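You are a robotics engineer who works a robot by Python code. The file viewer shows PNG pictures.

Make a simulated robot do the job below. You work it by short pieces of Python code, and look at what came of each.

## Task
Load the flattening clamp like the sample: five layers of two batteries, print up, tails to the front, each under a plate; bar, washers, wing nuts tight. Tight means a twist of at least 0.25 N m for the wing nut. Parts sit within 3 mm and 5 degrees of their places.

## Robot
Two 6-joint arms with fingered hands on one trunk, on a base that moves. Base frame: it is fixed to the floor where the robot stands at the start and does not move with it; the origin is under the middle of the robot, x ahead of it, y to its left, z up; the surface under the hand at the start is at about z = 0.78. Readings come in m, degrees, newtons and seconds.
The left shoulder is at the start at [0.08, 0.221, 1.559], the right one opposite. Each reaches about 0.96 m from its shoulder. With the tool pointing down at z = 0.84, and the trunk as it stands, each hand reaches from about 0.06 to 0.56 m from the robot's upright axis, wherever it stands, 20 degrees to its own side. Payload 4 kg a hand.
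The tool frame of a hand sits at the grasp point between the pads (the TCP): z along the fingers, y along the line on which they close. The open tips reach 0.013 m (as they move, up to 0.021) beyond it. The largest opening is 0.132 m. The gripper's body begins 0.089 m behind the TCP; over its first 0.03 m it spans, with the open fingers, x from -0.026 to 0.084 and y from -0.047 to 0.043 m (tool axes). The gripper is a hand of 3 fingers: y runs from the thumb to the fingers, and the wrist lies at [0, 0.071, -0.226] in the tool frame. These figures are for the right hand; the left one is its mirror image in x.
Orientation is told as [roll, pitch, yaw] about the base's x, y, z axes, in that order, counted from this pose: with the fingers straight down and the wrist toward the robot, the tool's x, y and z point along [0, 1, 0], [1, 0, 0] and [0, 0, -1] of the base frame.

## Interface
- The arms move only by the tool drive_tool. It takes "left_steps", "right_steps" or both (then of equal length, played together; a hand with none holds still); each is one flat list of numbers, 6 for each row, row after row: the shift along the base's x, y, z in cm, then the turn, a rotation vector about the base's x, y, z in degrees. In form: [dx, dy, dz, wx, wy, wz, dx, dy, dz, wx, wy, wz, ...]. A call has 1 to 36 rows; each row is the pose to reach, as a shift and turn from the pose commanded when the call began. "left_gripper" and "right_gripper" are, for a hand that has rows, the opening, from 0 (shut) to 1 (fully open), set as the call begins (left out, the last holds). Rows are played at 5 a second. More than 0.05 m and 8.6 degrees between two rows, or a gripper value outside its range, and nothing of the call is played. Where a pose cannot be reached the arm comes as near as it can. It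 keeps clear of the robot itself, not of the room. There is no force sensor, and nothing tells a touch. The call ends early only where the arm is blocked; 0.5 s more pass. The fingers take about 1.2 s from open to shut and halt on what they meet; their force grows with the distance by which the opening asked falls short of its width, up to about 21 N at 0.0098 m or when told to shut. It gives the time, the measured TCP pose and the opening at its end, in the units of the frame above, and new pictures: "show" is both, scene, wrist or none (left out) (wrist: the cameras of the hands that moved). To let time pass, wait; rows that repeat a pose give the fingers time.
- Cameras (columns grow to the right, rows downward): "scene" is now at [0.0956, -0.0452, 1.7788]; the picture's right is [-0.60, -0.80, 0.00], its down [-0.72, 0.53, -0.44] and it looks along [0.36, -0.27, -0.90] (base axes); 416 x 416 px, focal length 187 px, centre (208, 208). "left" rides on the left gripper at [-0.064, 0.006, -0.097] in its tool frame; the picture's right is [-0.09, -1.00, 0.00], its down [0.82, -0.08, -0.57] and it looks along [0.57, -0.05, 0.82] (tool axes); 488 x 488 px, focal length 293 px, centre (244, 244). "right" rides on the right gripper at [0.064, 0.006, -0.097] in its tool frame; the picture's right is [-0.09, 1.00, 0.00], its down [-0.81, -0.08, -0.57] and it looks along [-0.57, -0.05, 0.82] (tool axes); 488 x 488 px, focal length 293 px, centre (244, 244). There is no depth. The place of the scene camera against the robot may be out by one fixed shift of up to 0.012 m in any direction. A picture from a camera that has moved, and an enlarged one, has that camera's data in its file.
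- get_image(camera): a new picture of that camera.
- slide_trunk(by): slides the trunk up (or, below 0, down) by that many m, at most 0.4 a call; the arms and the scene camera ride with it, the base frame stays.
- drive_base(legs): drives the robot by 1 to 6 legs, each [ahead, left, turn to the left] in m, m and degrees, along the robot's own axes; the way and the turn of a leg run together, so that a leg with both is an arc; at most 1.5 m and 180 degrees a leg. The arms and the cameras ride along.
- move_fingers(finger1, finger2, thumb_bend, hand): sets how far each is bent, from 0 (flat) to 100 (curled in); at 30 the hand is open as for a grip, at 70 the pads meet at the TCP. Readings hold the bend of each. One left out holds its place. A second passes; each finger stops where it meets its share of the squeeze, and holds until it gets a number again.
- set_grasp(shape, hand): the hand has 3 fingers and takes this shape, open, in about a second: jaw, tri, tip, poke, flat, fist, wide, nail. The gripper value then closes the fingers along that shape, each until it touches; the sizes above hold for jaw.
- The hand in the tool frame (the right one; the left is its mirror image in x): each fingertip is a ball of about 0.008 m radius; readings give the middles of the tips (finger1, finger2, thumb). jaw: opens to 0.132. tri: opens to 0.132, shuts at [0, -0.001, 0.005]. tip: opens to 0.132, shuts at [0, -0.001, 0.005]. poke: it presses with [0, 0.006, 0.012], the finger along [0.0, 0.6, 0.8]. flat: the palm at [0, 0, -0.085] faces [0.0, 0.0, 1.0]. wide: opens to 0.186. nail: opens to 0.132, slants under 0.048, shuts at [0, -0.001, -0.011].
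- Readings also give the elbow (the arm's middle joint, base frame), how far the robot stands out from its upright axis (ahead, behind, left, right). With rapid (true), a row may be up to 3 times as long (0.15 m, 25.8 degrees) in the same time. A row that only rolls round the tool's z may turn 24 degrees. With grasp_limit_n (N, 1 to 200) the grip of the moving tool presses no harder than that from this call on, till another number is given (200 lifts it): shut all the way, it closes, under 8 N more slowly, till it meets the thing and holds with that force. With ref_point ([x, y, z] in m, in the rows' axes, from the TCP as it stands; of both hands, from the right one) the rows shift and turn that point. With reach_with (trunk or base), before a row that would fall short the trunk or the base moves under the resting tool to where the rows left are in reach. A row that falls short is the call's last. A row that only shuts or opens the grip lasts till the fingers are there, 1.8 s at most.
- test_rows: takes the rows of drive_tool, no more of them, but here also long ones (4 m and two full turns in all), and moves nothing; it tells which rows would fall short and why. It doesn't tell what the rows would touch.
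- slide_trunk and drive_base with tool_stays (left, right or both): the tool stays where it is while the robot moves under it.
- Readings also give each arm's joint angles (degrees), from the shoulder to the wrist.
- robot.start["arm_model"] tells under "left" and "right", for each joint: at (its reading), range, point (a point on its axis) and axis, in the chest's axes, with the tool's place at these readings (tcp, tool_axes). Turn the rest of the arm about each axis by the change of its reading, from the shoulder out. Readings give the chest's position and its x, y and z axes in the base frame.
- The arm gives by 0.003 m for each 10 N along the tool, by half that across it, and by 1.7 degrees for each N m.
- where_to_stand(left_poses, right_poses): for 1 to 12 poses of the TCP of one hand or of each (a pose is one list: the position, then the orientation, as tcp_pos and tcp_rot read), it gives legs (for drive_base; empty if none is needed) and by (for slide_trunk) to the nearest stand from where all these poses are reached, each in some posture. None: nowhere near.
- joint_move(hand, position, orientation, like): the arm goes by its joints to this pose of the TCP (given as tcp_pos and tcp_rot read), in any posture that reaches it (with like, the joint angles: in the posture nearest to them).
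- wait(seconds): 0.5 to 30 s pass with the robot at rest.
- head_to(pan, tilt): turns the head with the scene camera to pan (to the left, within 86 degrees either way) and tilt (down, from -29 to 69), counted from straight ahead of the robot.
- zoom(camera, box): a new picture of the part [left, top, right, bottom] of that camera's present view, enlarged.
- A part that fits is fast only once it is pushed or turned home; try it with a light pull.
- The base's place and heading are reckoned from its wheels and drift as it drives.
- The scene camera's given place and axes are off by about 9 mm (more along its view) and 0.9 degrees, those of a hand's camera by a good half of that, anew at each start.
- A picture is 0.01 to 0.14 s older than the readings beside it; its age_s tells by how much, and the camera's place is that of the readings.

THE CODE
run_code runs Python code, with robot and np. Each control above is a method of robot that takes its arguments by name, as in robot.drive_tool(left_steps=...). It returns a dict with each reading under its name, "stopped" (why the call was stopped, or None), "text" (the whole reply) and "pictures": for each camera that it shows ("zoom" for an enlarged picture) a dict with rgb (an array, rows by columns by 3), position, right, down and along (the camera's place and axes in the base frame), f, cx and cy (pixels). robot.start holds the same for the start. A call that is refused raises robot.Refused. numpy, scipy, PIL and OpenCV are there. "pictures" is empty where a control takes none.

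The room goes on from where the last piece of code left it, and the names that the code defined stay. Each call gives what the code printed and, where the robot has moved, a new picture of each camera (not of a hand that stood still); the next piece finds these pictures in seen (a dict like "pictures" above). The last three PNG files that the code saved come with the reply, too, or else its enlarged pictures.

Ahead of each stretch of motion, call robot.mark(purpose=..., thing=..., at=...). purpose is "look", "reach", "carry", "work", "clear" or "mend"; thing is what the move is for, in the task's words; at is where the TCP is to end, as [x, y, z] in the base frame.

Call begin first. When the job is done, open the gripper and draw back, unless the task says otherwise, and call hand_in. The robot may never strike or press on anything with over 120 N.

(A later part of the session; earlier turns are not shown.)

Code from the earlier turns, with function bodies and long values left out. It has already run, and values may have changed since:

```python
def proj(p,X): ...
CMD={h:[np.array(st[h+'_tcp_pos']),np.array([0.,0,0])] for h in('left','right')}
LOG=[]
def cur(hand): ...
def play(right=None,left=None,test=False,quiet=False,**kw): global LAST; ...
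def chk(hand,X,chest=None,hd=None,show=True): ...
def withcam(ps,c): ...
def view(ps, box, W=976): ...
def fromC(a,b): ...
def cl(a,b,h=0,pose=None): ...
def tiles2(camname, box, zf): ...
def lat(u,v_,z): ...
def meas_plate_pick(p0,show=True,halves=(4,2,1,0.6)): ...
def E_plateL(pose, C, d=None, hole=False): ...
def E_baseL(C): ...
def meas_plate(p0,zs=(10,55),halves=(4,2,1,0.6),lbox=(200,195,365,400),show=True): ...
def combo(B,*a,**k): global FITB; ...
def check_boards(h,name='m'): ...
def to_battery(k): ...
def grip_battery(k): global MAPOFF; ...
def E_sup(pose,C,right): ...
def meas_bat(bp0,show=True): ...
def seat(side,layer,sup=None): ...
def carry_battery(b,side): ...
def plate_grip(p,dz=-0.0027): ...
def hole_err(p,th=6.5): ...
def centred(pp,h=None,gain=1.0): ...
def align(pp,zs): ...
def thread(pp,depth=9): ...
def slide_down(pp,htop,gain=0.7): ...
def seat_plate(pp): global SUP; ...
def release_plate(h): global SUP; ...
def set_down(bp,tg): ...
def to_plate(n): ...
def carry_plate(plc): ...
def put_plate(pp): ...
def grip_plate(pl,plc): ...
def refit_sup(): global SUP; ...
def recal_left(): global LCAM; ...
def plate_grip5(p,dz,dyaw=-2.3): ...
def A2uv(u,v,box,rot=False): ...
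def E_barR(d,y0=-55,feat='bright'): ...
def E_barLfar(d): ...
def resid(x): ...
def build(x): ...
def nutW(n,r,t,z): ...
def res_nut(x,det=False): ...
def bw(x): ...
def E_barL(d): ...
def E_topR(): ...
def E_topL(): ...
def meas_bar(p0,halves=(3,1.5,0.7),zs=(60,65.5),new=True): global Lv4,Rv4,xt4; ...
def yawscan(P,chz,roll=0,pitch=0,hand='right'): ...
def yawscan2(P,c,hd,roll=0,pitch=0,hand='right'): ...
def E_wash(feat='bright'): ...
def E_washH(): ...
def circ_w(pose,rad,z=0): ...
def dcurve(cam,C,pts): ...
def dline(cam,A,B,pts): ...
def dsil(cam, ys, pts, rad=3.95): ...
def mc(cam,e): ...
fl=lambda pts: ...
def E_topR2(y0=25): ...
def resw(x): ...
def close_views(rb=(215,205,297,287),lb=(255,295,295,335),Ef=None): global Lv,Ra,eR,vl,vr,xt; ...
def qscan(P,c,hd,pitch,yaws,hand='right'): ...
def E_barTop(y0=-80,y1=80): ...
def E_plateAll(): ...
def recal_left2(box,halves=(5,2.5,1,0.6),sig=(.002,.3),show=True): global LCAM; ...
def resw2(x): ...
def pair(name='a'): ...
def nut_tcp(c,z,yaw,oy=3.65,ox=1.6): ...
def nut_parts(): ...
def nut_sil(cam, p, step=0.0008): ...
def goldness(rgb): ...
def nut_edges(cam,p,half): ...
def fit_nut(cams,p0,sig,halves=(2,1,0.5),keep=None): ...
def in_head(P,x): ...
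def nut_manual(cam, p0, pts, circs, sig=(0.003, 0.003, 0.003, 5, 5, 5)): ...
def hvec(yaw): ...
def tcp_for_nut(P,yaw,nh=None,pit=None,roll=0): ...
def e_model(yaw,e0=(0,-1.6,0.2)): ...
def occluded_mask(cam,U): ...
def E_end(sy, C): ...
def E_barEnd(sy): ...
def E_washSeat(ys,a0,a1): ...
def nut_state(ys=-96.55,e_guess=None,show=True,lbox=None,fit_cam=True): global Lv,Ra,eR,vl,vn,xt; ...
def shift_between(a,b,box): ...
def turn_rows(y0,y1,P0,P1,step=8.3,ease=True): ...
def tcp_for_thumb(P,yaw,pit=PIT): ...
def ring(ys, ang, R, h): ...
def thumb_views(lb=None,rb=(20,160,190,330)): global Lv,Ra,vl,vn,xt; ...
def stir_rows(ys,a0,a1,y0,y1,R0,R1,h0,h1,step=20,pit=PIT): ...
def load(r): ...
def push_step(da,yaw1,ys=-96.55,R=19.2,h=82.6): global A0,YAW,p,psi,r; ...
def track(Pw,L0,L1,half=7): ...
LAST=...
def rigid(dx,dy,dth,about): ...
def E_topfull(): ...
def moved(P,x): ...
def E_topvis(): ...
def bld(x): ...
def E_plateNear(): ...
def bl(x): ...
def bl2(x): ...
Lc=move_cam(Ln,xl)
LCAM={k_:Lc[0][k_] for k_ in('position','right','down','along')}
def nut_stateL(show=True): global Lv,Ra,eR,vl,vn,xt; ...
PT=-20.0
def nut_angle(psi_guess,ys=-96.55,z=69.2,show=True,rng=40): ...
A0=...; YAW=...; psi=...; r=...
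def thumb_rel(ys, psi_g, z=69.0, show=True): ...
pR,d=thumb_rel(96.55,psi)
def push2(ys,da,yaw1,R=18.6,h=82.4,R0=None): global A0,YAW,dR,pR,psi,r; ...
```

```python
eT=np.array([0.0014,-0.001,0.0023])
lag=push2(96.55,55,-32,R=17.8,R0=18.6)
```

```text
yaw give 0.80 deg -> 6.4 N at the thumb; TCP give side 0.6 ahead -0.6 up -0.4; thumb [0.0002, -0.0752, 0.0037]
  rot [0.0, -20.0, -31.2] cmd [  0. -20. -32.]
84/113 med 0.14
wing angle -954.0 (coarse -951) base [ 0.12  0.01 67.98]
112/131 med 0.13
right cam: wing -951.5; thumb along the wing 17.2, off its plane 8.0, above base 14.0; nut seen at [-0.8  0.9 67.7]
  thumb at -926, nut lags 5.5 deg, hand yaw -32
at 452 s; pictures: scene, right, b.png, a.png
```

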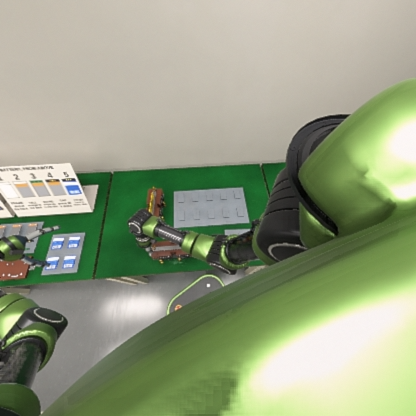

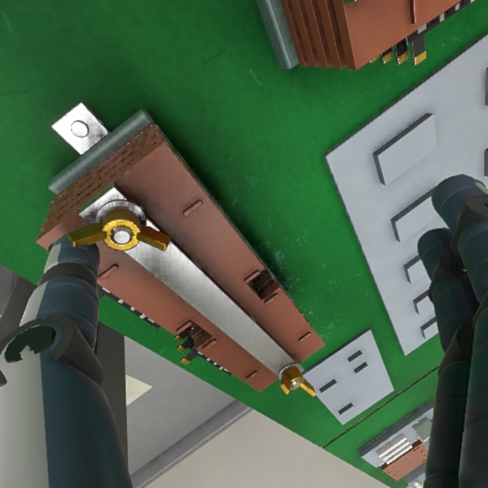

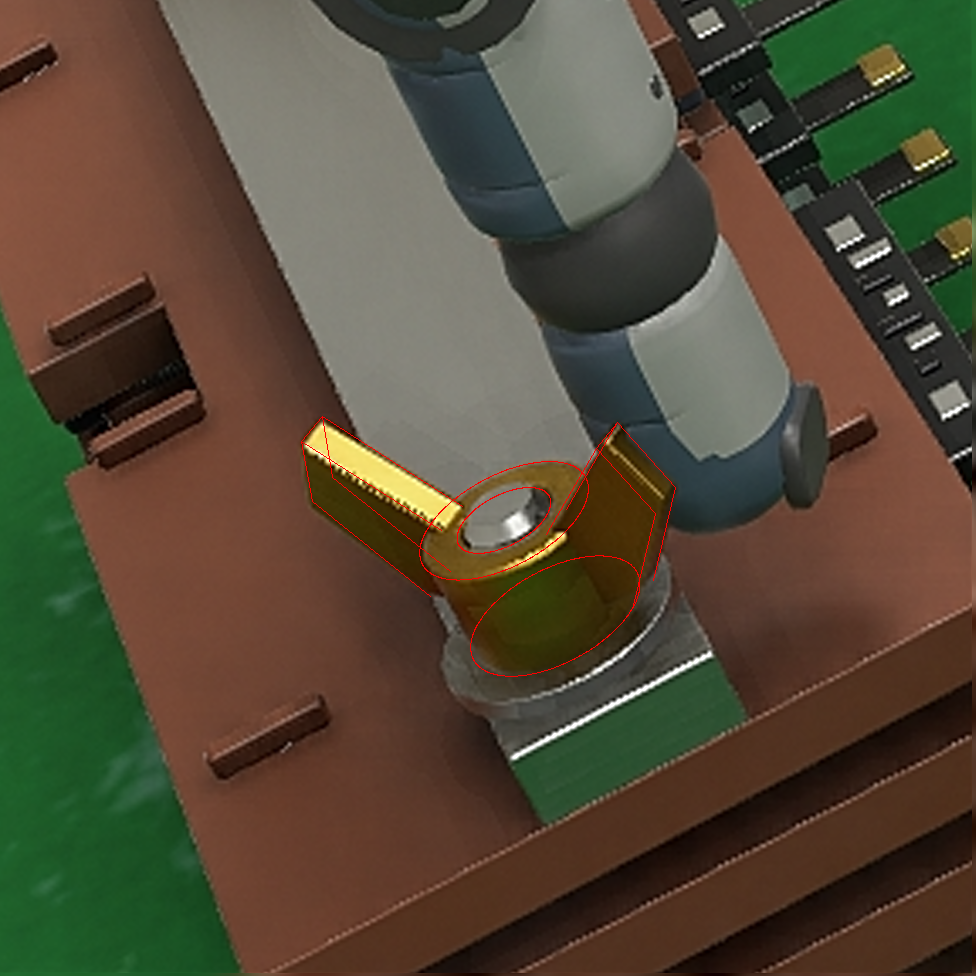

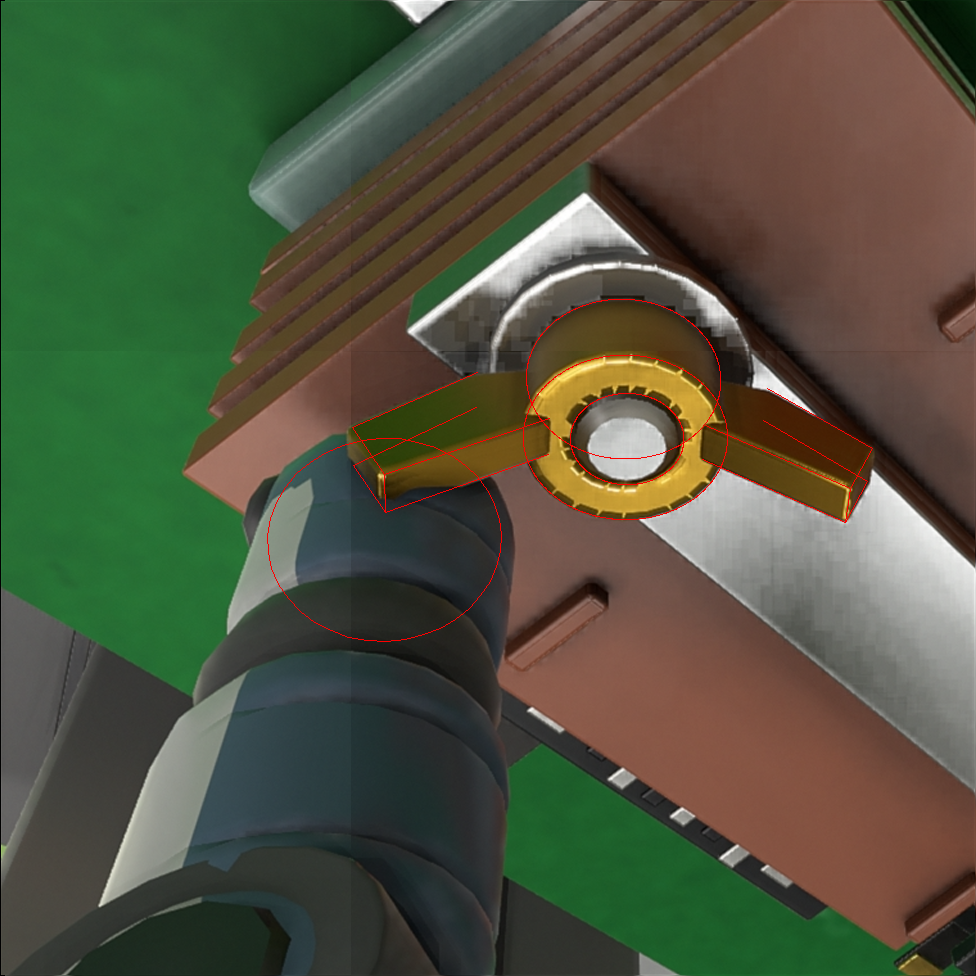

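```python
from PIL import Image
z=robot.zoom(camera='right',box=[252,340,332,420])['pictures']['zoom']['rgb']
Image.fromarray(np.asarray(z)).resize((976,976),Image.LANCZOS).save('a.png')
z=robot.get_image(camera='left')['pictures']['left']['rgb']
Image.fromarray(np.asarray(z)).resize((976,976),Image.LANCZOS).save('b.png')
z=robot.zoom(camera='left',box=[225,205,305,285])['pictures']['zoom']['rgb']
Image.fromarray(np.asarray(z)).resize((976,976),Image.LANCZOS).rotate(180).save('c.png')
print([ (np.round(c[3:]), np.round(np.array(r_['right_tcp_rot'])-c[3:],2), np.round((np.array(r_['right_tcp_pos'])-c[:3])*1000,1)) for c,r_ in LOG[-14:]])
```

```text
[(array([  0.,  -7., 126.]), array([ 0.1 , -0.1 , -0.07]), array([-0.1,  0.7, -0.6])), (array([  0.,  -8., 226.]), array([   0.3,   -0.1, -360.1]), array([ 1. , -0.1,  0.1])), (array([  0.,  -8., 226.]), array([   0.2,    0. , -359.9]), array([1.3, 0.4, 0.2])), (array([  0.,  -8., 226.]), array([   0.2,   -0.1, -359.9]), array([ 1.9,  0.5, -0.8])), (array([  0.,  -8., 226.]), array([   0.2,    0. , -359.9]), array([0.4, 0.2, 0.4])), (array([  0.,  -8., -68.]), array([ 0.2,  0. , -0.1]), array([ 1.6, -0.4, -0.6])), (array([  0.,  -8., -68.]), array([ 0.2,  0.1, -0.1]), array([ 0.5,  0.3, -1.1])), (array([  0., -20., -68.]), array([ 0.3,  0.2, -0.1]), array([0.1, 1.3, 1. ])), (array([  0., -20.,  45.]), array([ 0.1, -0.3, -0.2]), array([ 0.5,  2.2, -0.6])), (array([  0., -20., 125.]), array([-0.1,  0.1,  0.5]), array([2. , 2.8, 0. ])), (array([  0., -20., 100.]), array([0.1, 0. , 0.7]), array([2.7, 1.8, 0.6])), (array([  0., -20.,  66.]), array([ 0. , -0.1,  1. ]), array([ 3.9, -0.8, -1.7])), (array([  0., -20.,  20.]), array([-0.2, -0.2,  0.9]), array([ 1.1, -2. , -0.1])), (array([  0., -20., -32.]), array([0. , 0. , 0.8]), array([-0.2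,  0.8, -0.4]))]
at 452 s; pictures: a.png, b.png, c.png
```

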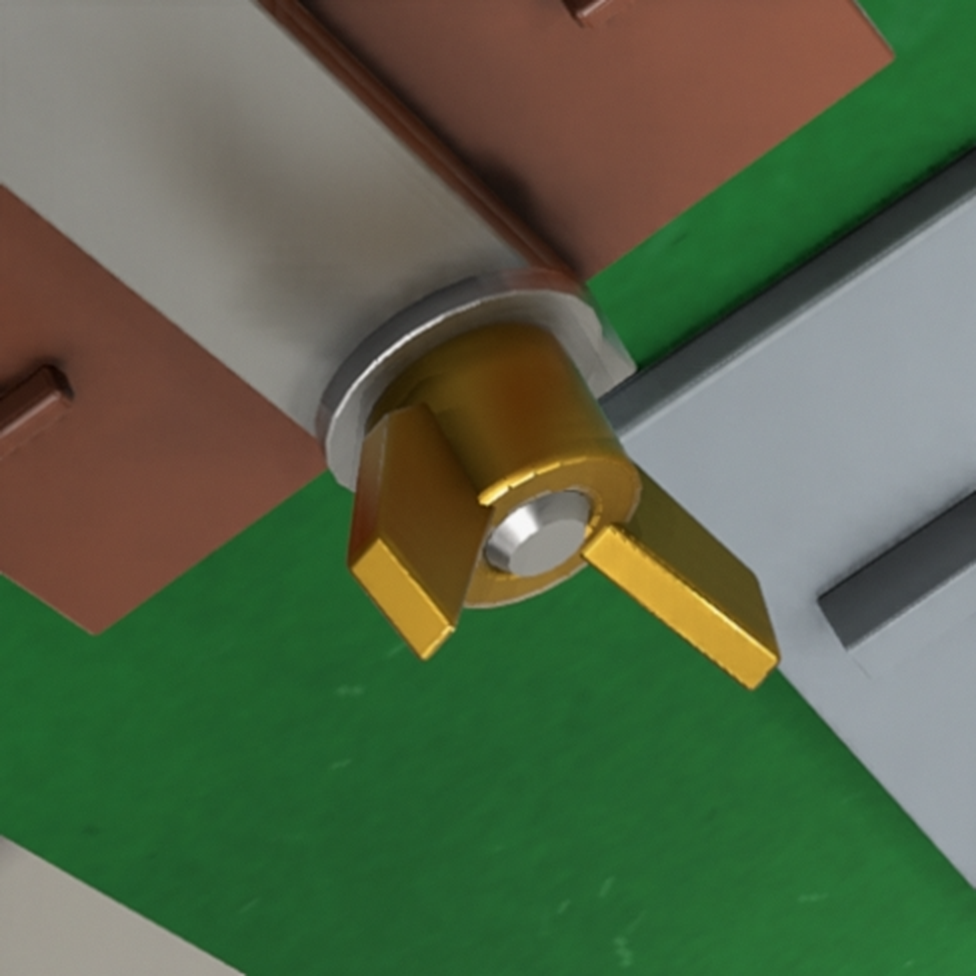

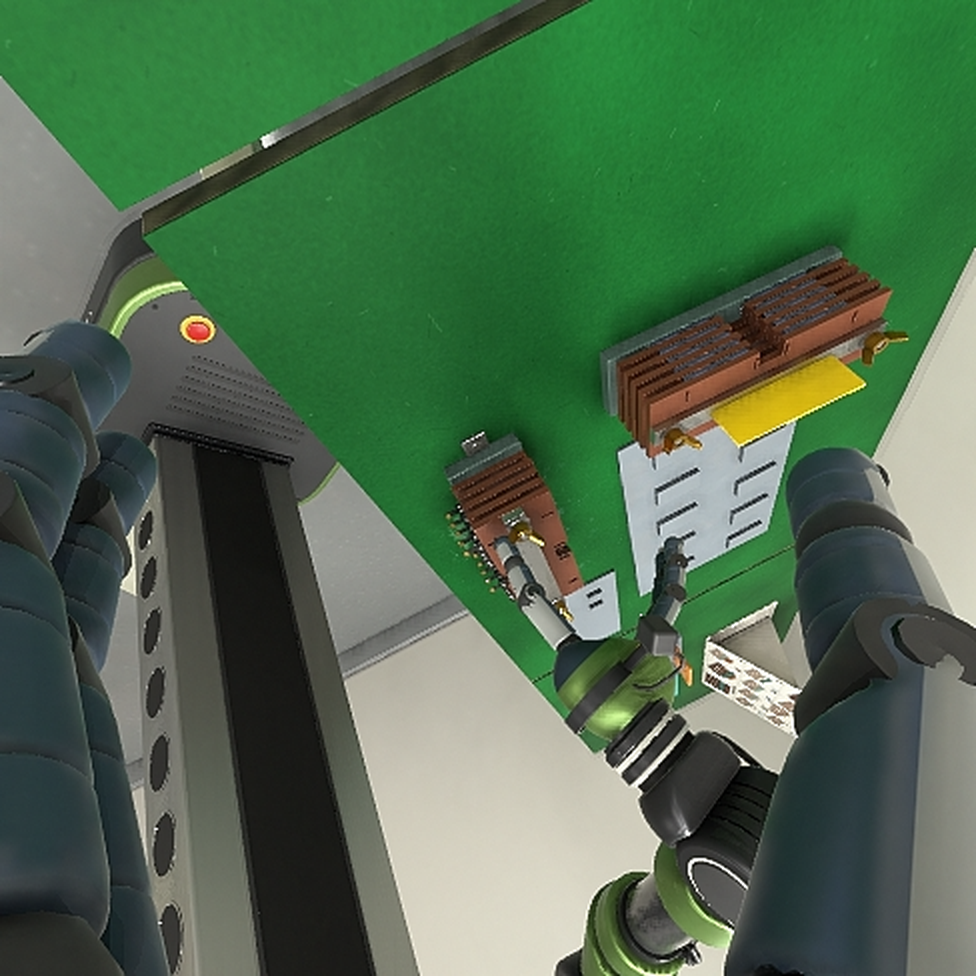

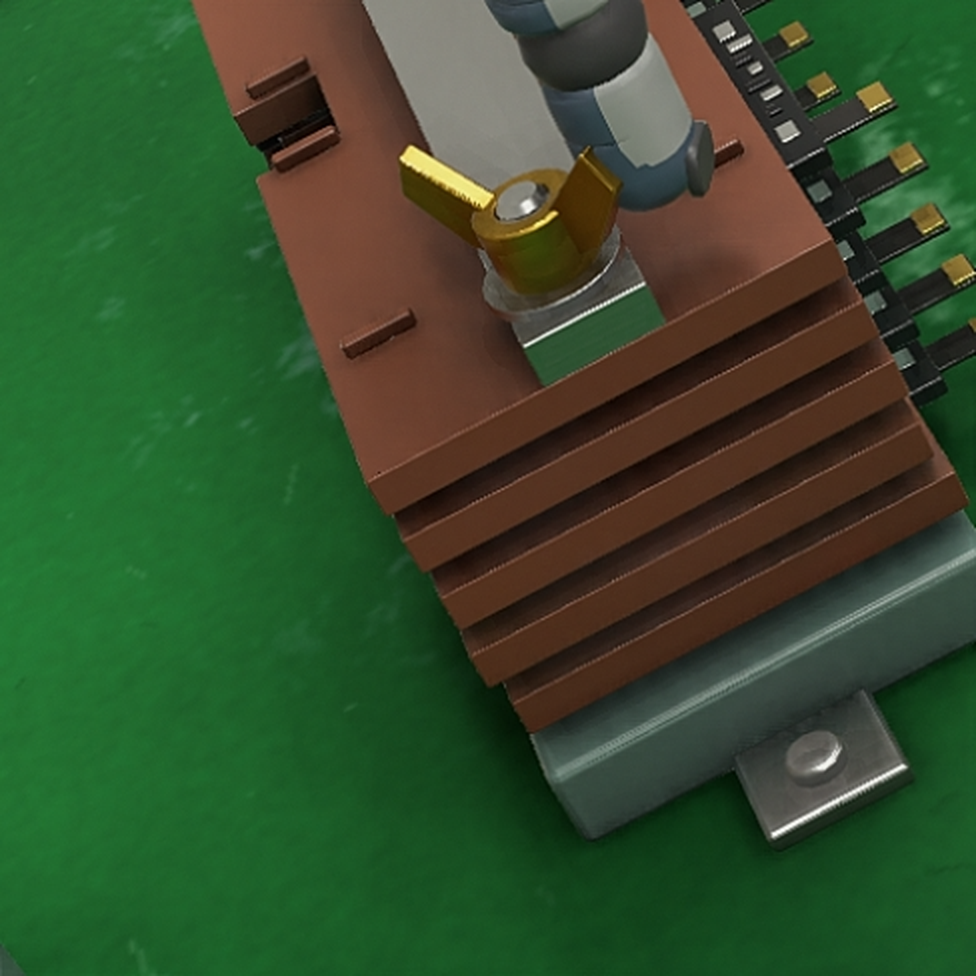

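```python
z=robot.zoom(camera='left',box=[300,180,381,261])['pictures']['zoom']['rgb']
Image.fromarray(np.asarray(z)).resize((1400,1400),Image.LANCZOS).rotate(180).crop((400,400,1000,1000)).resize((976,976),Image.LANCZOS).save('a.png')
z=robot.zoom(camera='left',box=[400,133,481,214])['pictures']['zoom']['rgb']
Image.fromarray(np.asarray(z)).resize((1400,1400),Image.LANCZOS).rotate(180).crop((300,300,1100,1100)).resize((976,976),Image.LANCZOS).save('b.png')
z=robot.zoom(camera='left',box=[222,227,303,308])['pictures']['zoom']['rgb']
Image.fromarray(np.asarray(z)).resize((1400,1400),Image.LANCZOS).rotate(180).crop((400,400,1000,1000)).resize((976,976),Image.LANCZOS).save('c.png')
```

```text
at 452 s; pictures: a.png, b.png, c.png
```

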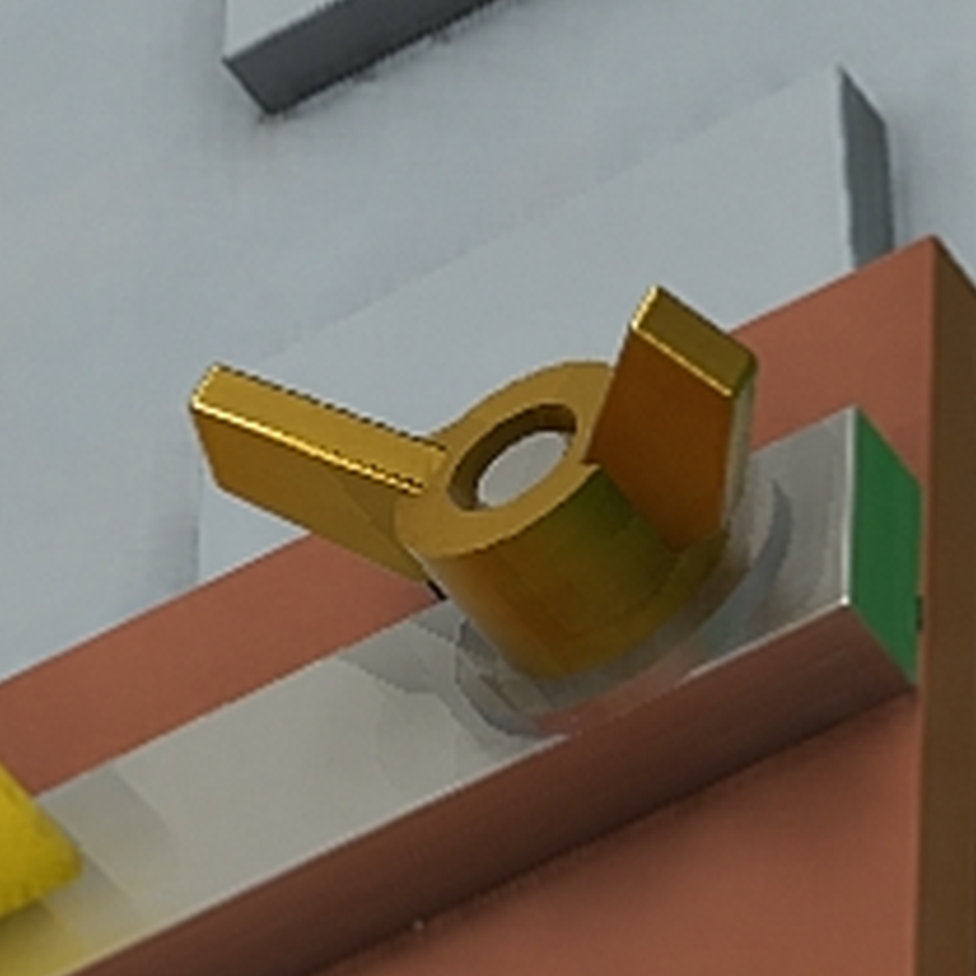

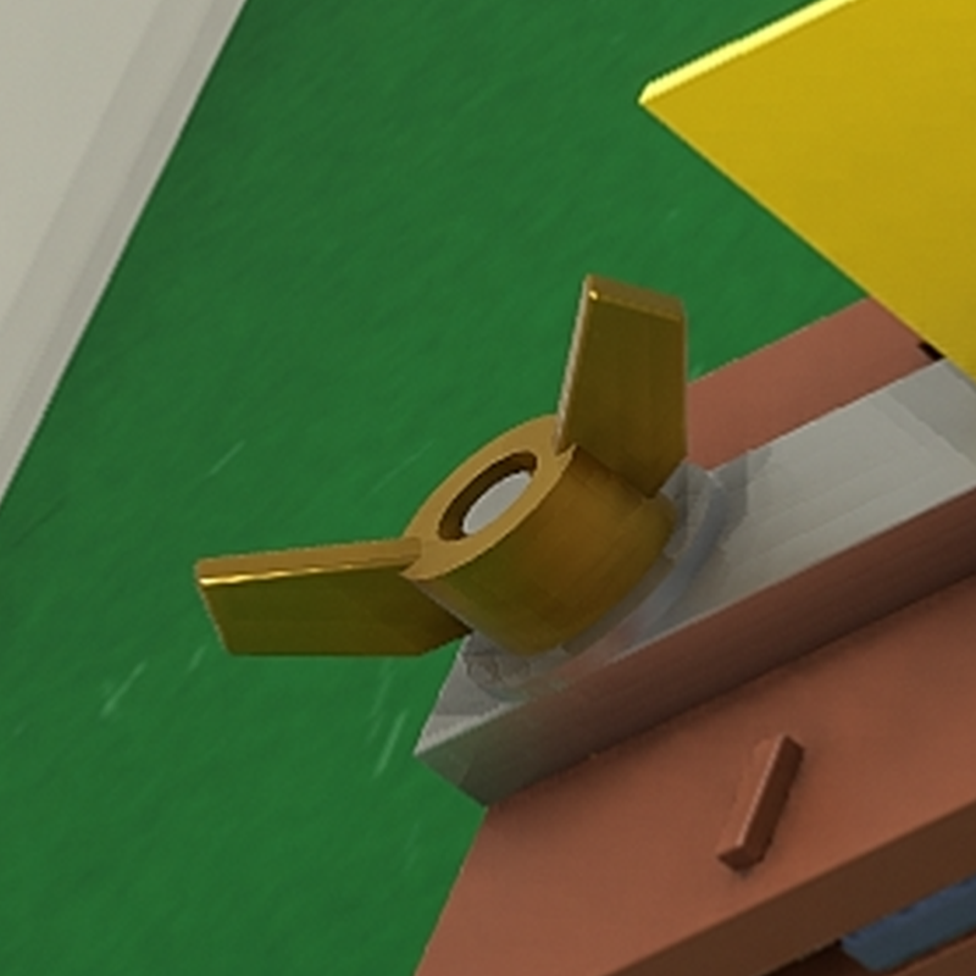

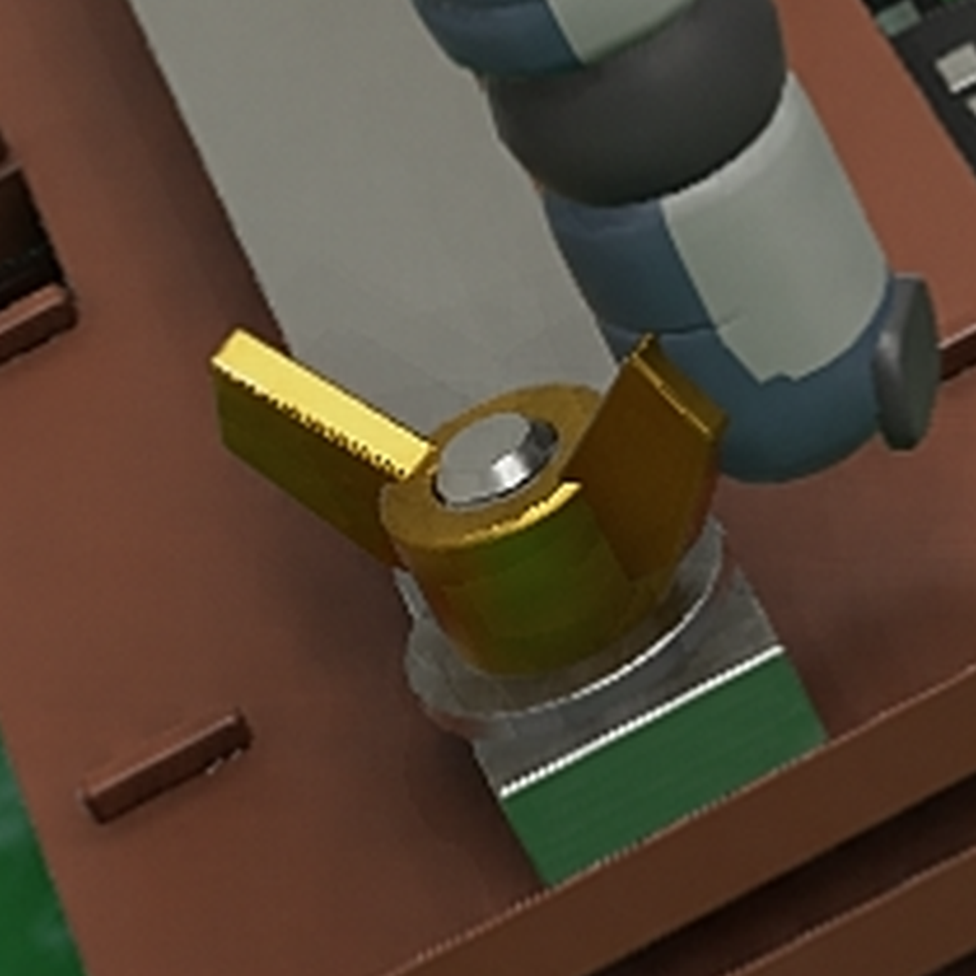

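```python
Lnow=withcam(tiles2('left',(215,205,310,330),6),LCAM); Lc_=withcam(Lc,LCAM)
bx=(215,205,310,330)
A=view(Lc_,bx,W=700)['rgb']; B=view(Lnow,bx,W=700)['rgb']
Image.fromarray(np.hstack([A[::-1,::-1],B[::-1,::-1]])).save('a.png')
pts={'base L corner':cl(36,113,0),'foot':cl(0,125,-14),'bar L':cl(8,108,67),'stud top':cl(0,96.55,79.8),'rib L':cl(24,78,59),'rib mid':cl(28,10,59),'plate5 R corner':cl(37,-110,59),'rib R':cl(24,-78,59)}
for i in range(5): pts['plate%d L corner'%(i+1)]=cl(37,110,11.8*(i+1))
v=view(Lnow,bx,W=900); im=Image.fromarray(v['rgb']); from PIL import ImageDraw; d=ImageDraw.Draw(im)
for k,P in pts.items():
    u=proj(v,P); d.ellipse([u[0]-4,u[1]-4,u[0]+4,u[1]+4],outline='red')
    try: print(k,track(P,Lc_,Lnow,half=3.5))
    except Exception as e: print(k,e)
im.rotate(180).save('b.png')
```

```text
base L corner (array([-0.25,  0.77]), 0.98)
foot (array([-0.14,  0.84]), 0.99)
bar L (array([ 0.03, -0.89]), 0.88)
stud top (array([0.  , 2.89]), 0.21)
rib L (array([-0.21, -0.61]), 0.95)
rib mid (array([-0.12, -0.2 ]), 0.85)
plate5 R corner (array([ 5.51, -5.12]), 0.11)
rib R (array([5.52, 0.12]), 0.16)
plate1 L corner (array([-0.22,  0.25]), 0.95)
plate2 L corner (array([-0.28, -0.06]), 0.95)
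plate3 L corner (array([-0.29, -0.44]), 0.94)
plate4 L corner (array([-0.19, -0.61]), 0.92)
plate5 L corner (array([-0.1 , -0.77]), 0.92)
at 452 s; pictures: a.png, b.png
```

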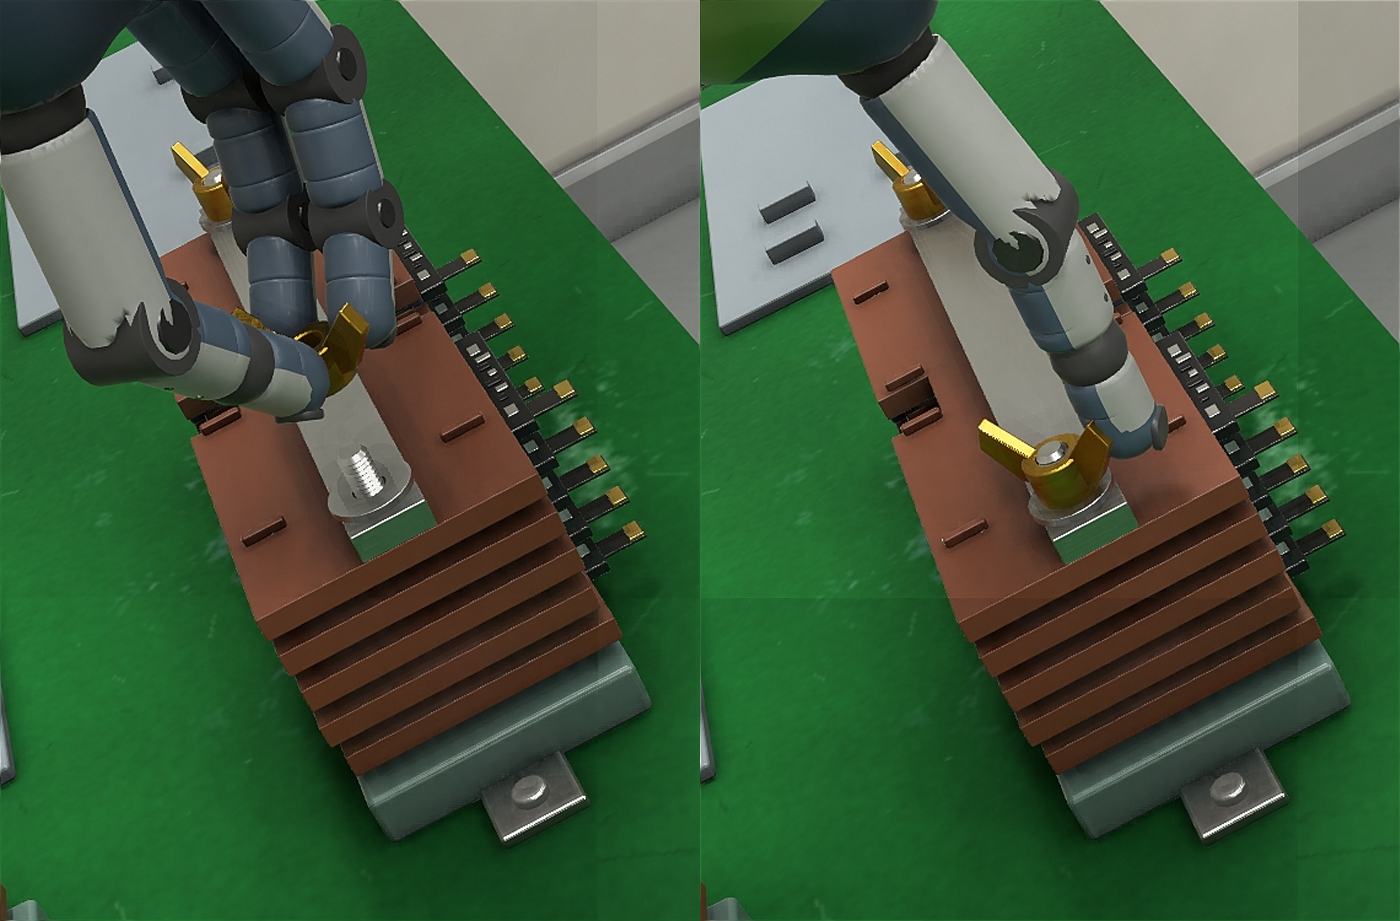

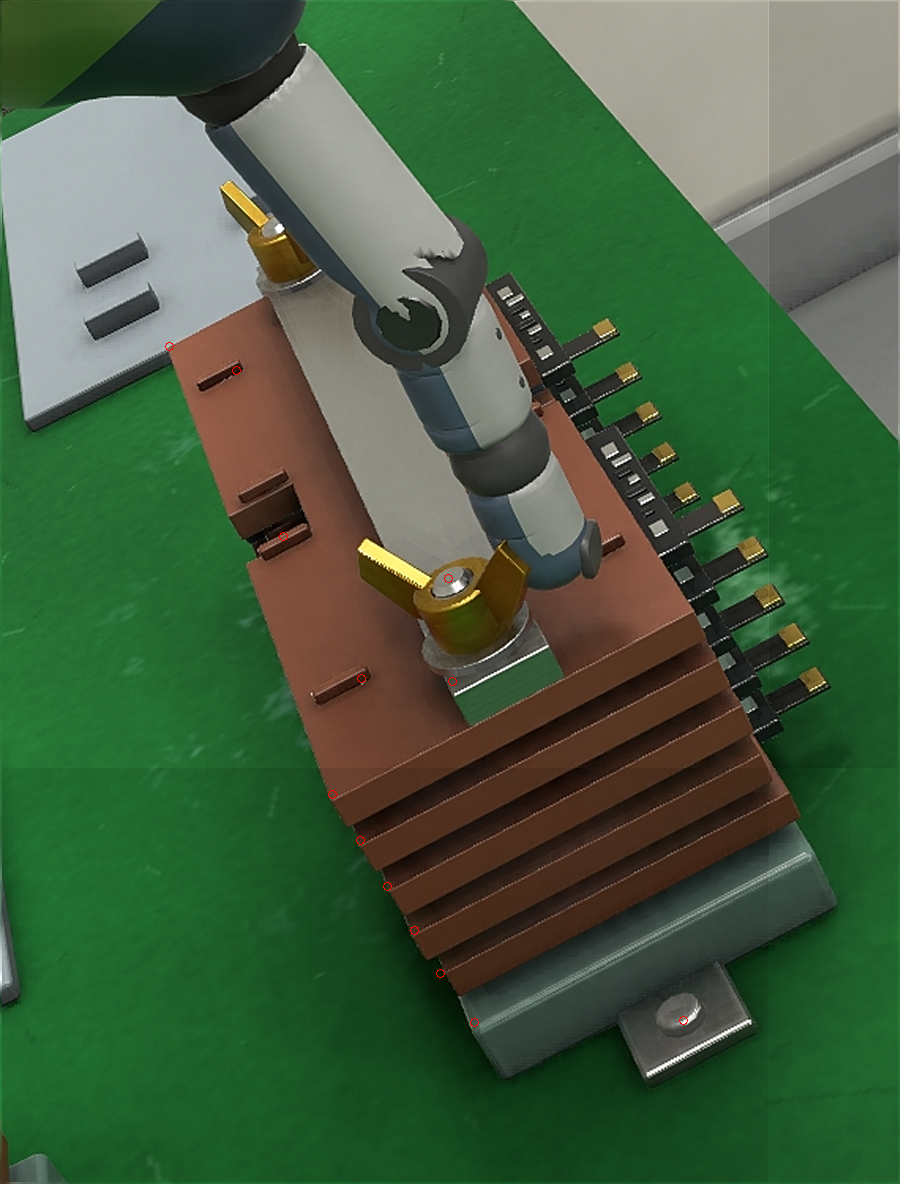

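```python
eT=np.array([0.0007,0.0,0.0023])
X=stir_rows(96.55,A0,A0-60,YAW,-92,17.8,17.6,82.4,82.0,step=8,pit=PT); chk('right',X)
lag=push2(96.55,60,-92,R=17.6,R0=17.8,h=82.2)
Lnow=withcam(tiles2('left',(215,205,310,330),6),LCAM)
for k in ['base L corner','foot','plate5 L corner','rib mid']: print(k,track(pts[k],Lc_,Lnow,half=3.5))
```

```text
right [30, 32, 35, 37, 40, 42, 37, 29, 24] last q [-32   1   0  84  11 -69 148]
yaw give 1.20 deg -> 9.7 N at the thumb; TCP give side -0.4 ahead -2.5 up -1.2; thumb [0.0002, -0.0752, 0.0037]
  rot [0.0, -20.0, -90.8] cmd [  0. -20. -92.]
8/14 med 0.09
wing angle -1014.4 (coarse -1022) base [-0.25 -0.02 68.14]
105/122 med 0.10
right cam: wing -1006.8; thumb along the wing 17.4, off its plane 8.0, above base 14.1; nut seen at [ 0.3  0.2 67.8]
  thumb at -986, nut lags 10.2 deg, hand yaw -92
base L corner (array([-0.14,  0.97]), 0.98)
foot (array([-0.07,  1.15]), 0.99)
plate5 L corner (array([-0.06, -0.86]), 0.9)
rib mid (array([-0.12, -0.2 ]), 0.8)
at 455 s; pictures: scene, right, b.png, a.png
```

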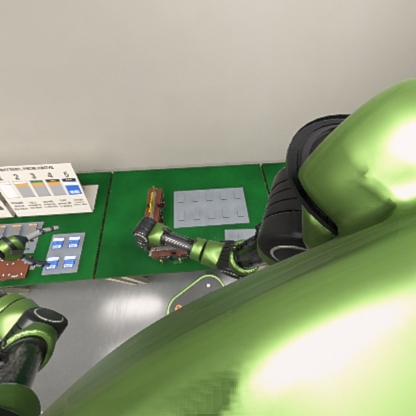

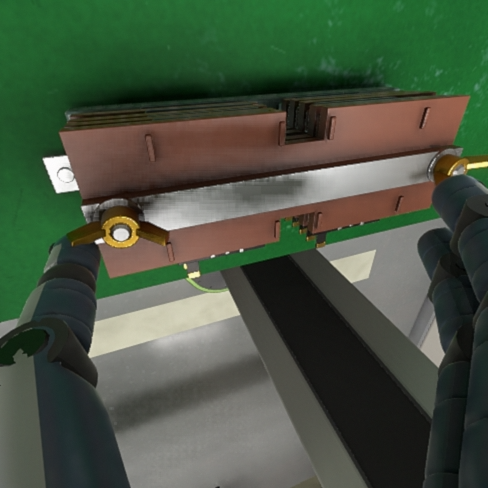

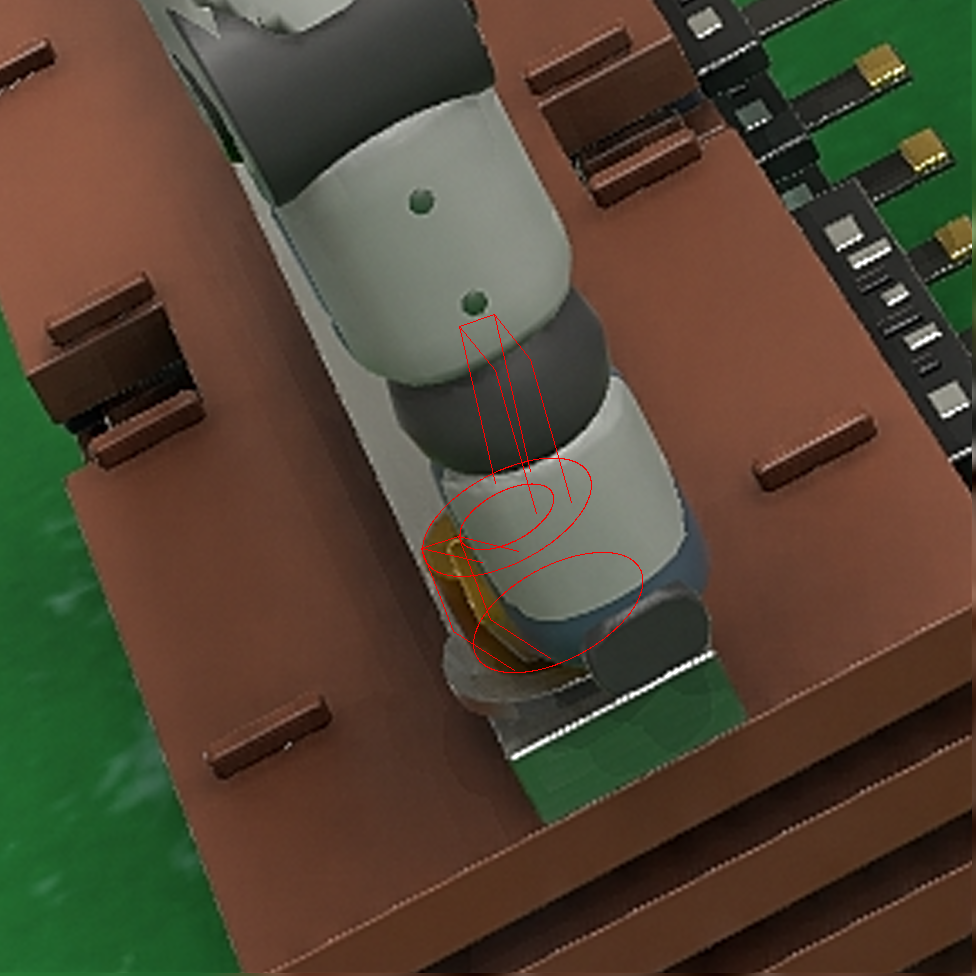

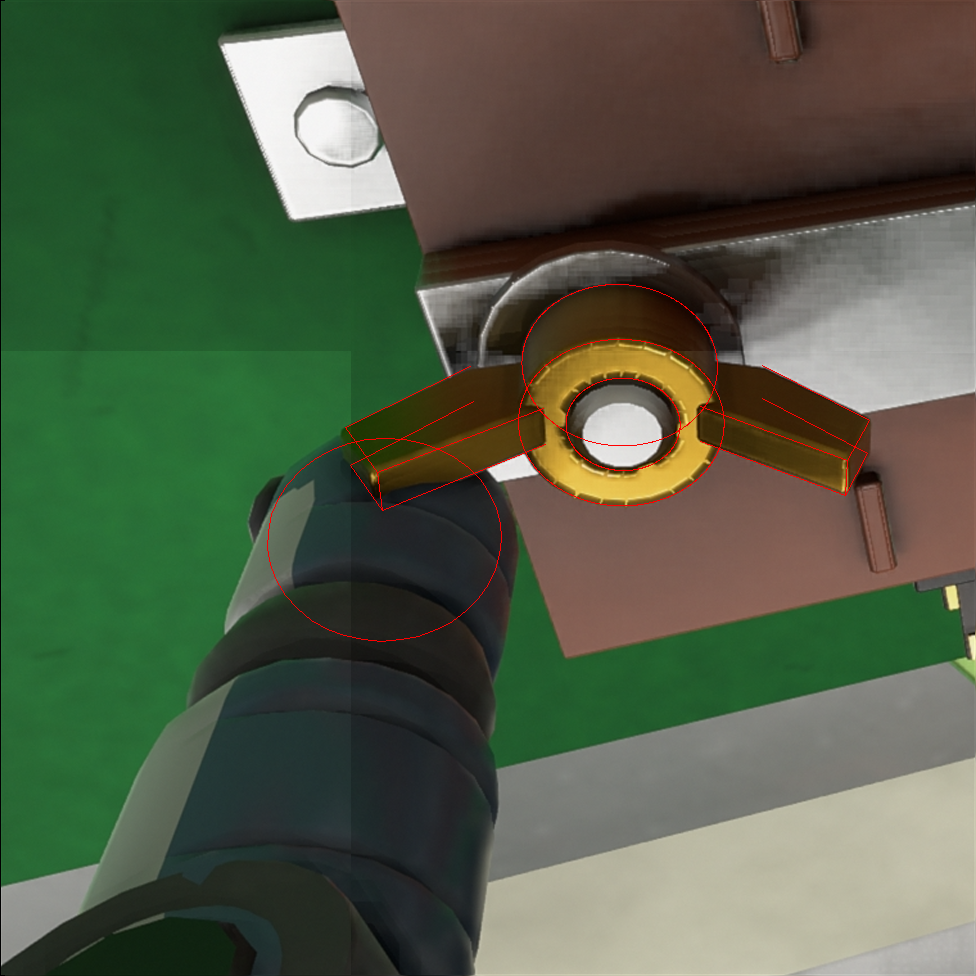

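```python
PSI_L=-1006.8; AL=A0
for pit in (-20,-12):
    ys_=np.arange(-130,261,15)
    X=np.array([tcp_for_thumb(ring(-96.55,y+196,17.8,82.4),y,pit) for y in ys_])
    print(pit,list(zip(ys_.tolist(),chk('right',X,show=False))))
print(LAST['text'])
```

```text
-20 [(-130, 1), (-115, 20), (-100, 38), (-85, 40), (-70, 34), (-55, 29), (-40, 23), (-25, 19), (-10, 15), (5, 12), (20, 9), (35, 8), (50, 8), (65, 10), (80, 12), (95, 15), (110, 19), (125, 23), (140, 29), (155, 34), (170, 39), (185, 40), (200, 22), (215, 3), (230, 1), (245, 20), (260, 38)]
-12 [(-130, 4), (-115, 29), (-100, 40), (-85, 41), (-70, 34), (-55, 26), (-40, 19), (-25, 13), (-10, 9), (5, 5), (20, 3), (35, 2), (50, 2), (65, 3), (80, 6), (95, 9), (110, 14), (125, 19), (140, 26), (155, 33), (170, 41), (185, 40), (200, 31), (215, 7), (230, 4), (245, 29), (260, 40)]
t: 454.9
left_tcp_pos: [0.3528, 0.373, 1.0578]
left_tcp_rot: [14.3, 24.0, 151.2]
left_grip_width: 0.132
left_shape: jaw
left_bend: [30.0, 30.0, 30.0]
left_fingertips: [[-0.0116, 0.0744, 0.0049], [0.0119, 0.0746, 0.0051], [0.0002, -0.0746, 0.0034]]
left_joint angles: [29.3, 27.7, 0.0, 62.9, 65.4, -95.4, 102.5]
left_elbow: [0.0493, 0.2121, 1.2651]
right_tcp_pos: [0.3215, -0.0351, 0.9072]
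right_tcp_rot: [0.0, -20.0, -90.8]
right_grip_width: 0.1311
right_shape: jaw
right_bend: [30.0, 30.0, 30.0]
right_fingertips: [[0.0123, 0.0744, 0.0054], [-0.0116, 0.0742, 0.0061], [0.0002, -0.0752, 0.0037]]
right_joint angles: [-32.8, 1.2, 0.0, 85.0, 10.8, -69.1, 147.0]
right_elbow: [0.1404, -0.3164, 1.2025]
right joints allow a turn about the tool's z of: [20.0, -90.0]
trunk travel left (down, up): [-0.832, 0.008]
robot x, y, heading: [-0.0507, -0.1879, 25.6]
stands out: [0.68, 0.29, 0.555, 0.317]
chest position: [-0.0459, -0.1877, 1.579]
chest axes: [[0.9012, 0.4333, -0.0018], [-0.4333, 0.9012, -0.0015], [0.001, 0.0021, 1.0]]
head pan, tilt: [-36.6, 63.5]
at 455 s; pictures: none, as the robot has not moved
```

```python
rl=LAST; xl=cur('right')
X=np.array([tcp_for_thumb(ring(96.55,A0+a,R,h)-eT,YAW,PT) for a,R,h in ((10,17.8,82.2),(24,18.8,82.6),(30,19.5,84))])
robot.mark(purpose='clear',thing='wing nut',at=[float(v) for v in X[-1][:3]])
r=play(right=X,quiet=True); print('loaded:'); 
CM=CMD['right']; CMD['right']=[xl[:3],xl[3:]]; load(rl); CMD['right']=CM
print('unloaded:'); load(r); print(r['right_tcp_rot'])
thumb_views(rb=(0,150,190,340)); pR,dR=thumb_rel(96.55,PSI_L,z=68.0)
```

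```text
loaded:
yaw give 1.20 deg -> 9.7 N at the thumb; TCP give side -0.4 ahead -2.5 up -1.2; thumb [0.0002, -0.0752, 0.0037]
unloaded:
yaw give 0.30 deg -> 2.4 N at the thumb; TCP give side 0.9 ahead -0.6 up 0.0; thumb [0.0002, -0.0752, 0.0037]
[0.1, -20.1, -91.7]
118/129 med 0.09
right cam: wing -1006.4; thumb along the wing 13.3, off its plane 14.2, above base 15.9; nut seen at [-0.2 -0.2 67.6]
at 456 s; pictures: scene, right, a.png
```

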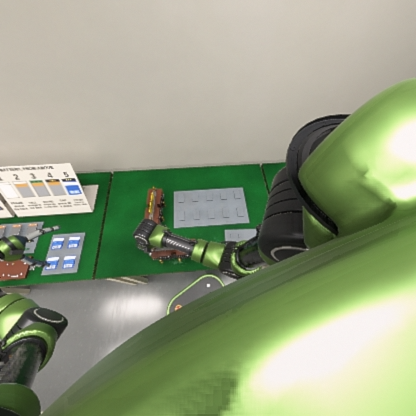

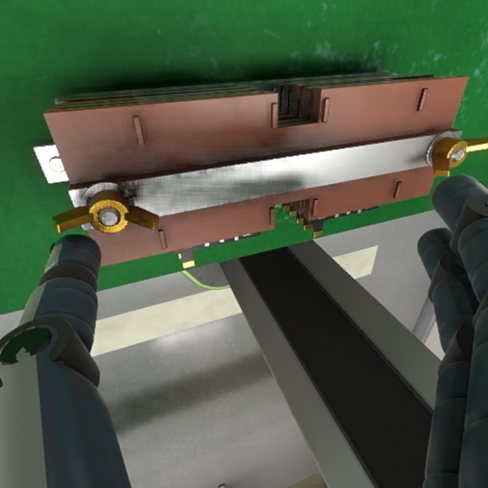

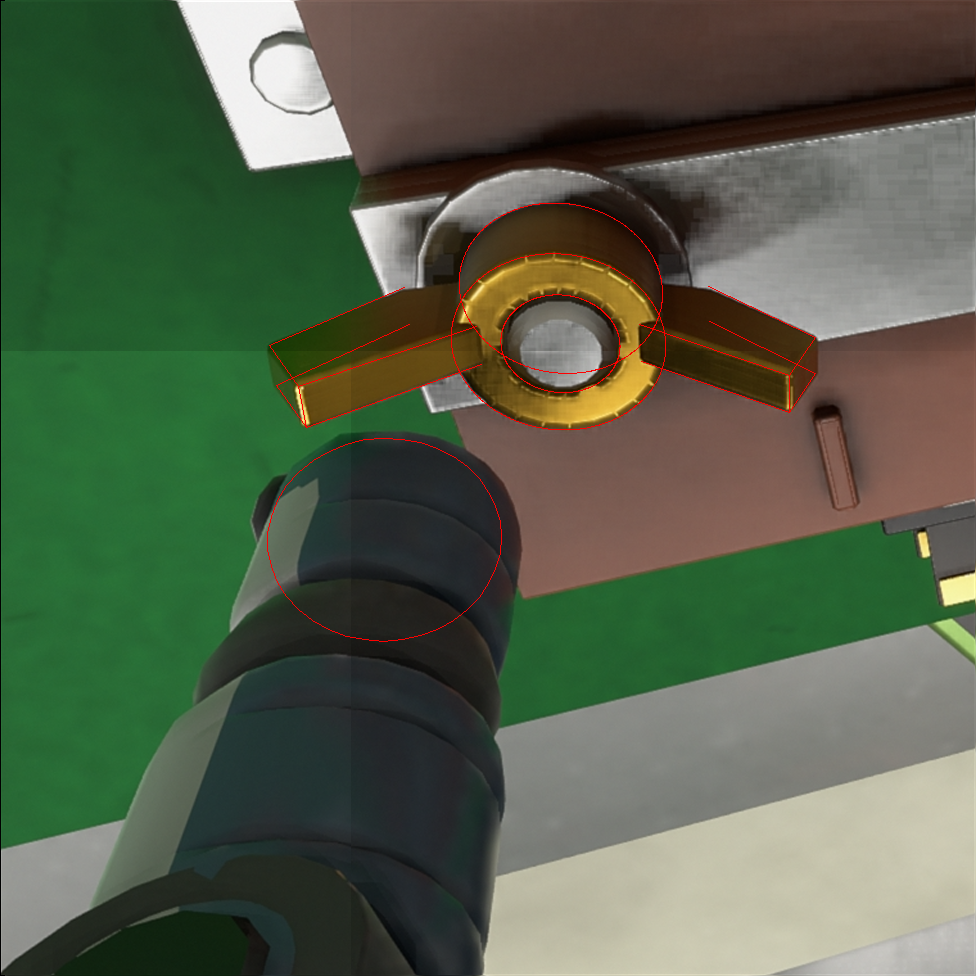

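```python
Ls=withcam(tiles2('left',(295,115,460,240),6),LCAM)
v1=view(Ls,(296,165,366,235),W=1120); v2=view(Ls,(390,118,460,188),W=1120)
Image.fromarray(v1['rgb']).save('a.png'); Image.fromarray(v2['rgb']).save('b.png')
```

```text
at 456 s; pictures: a.png, b.png
```

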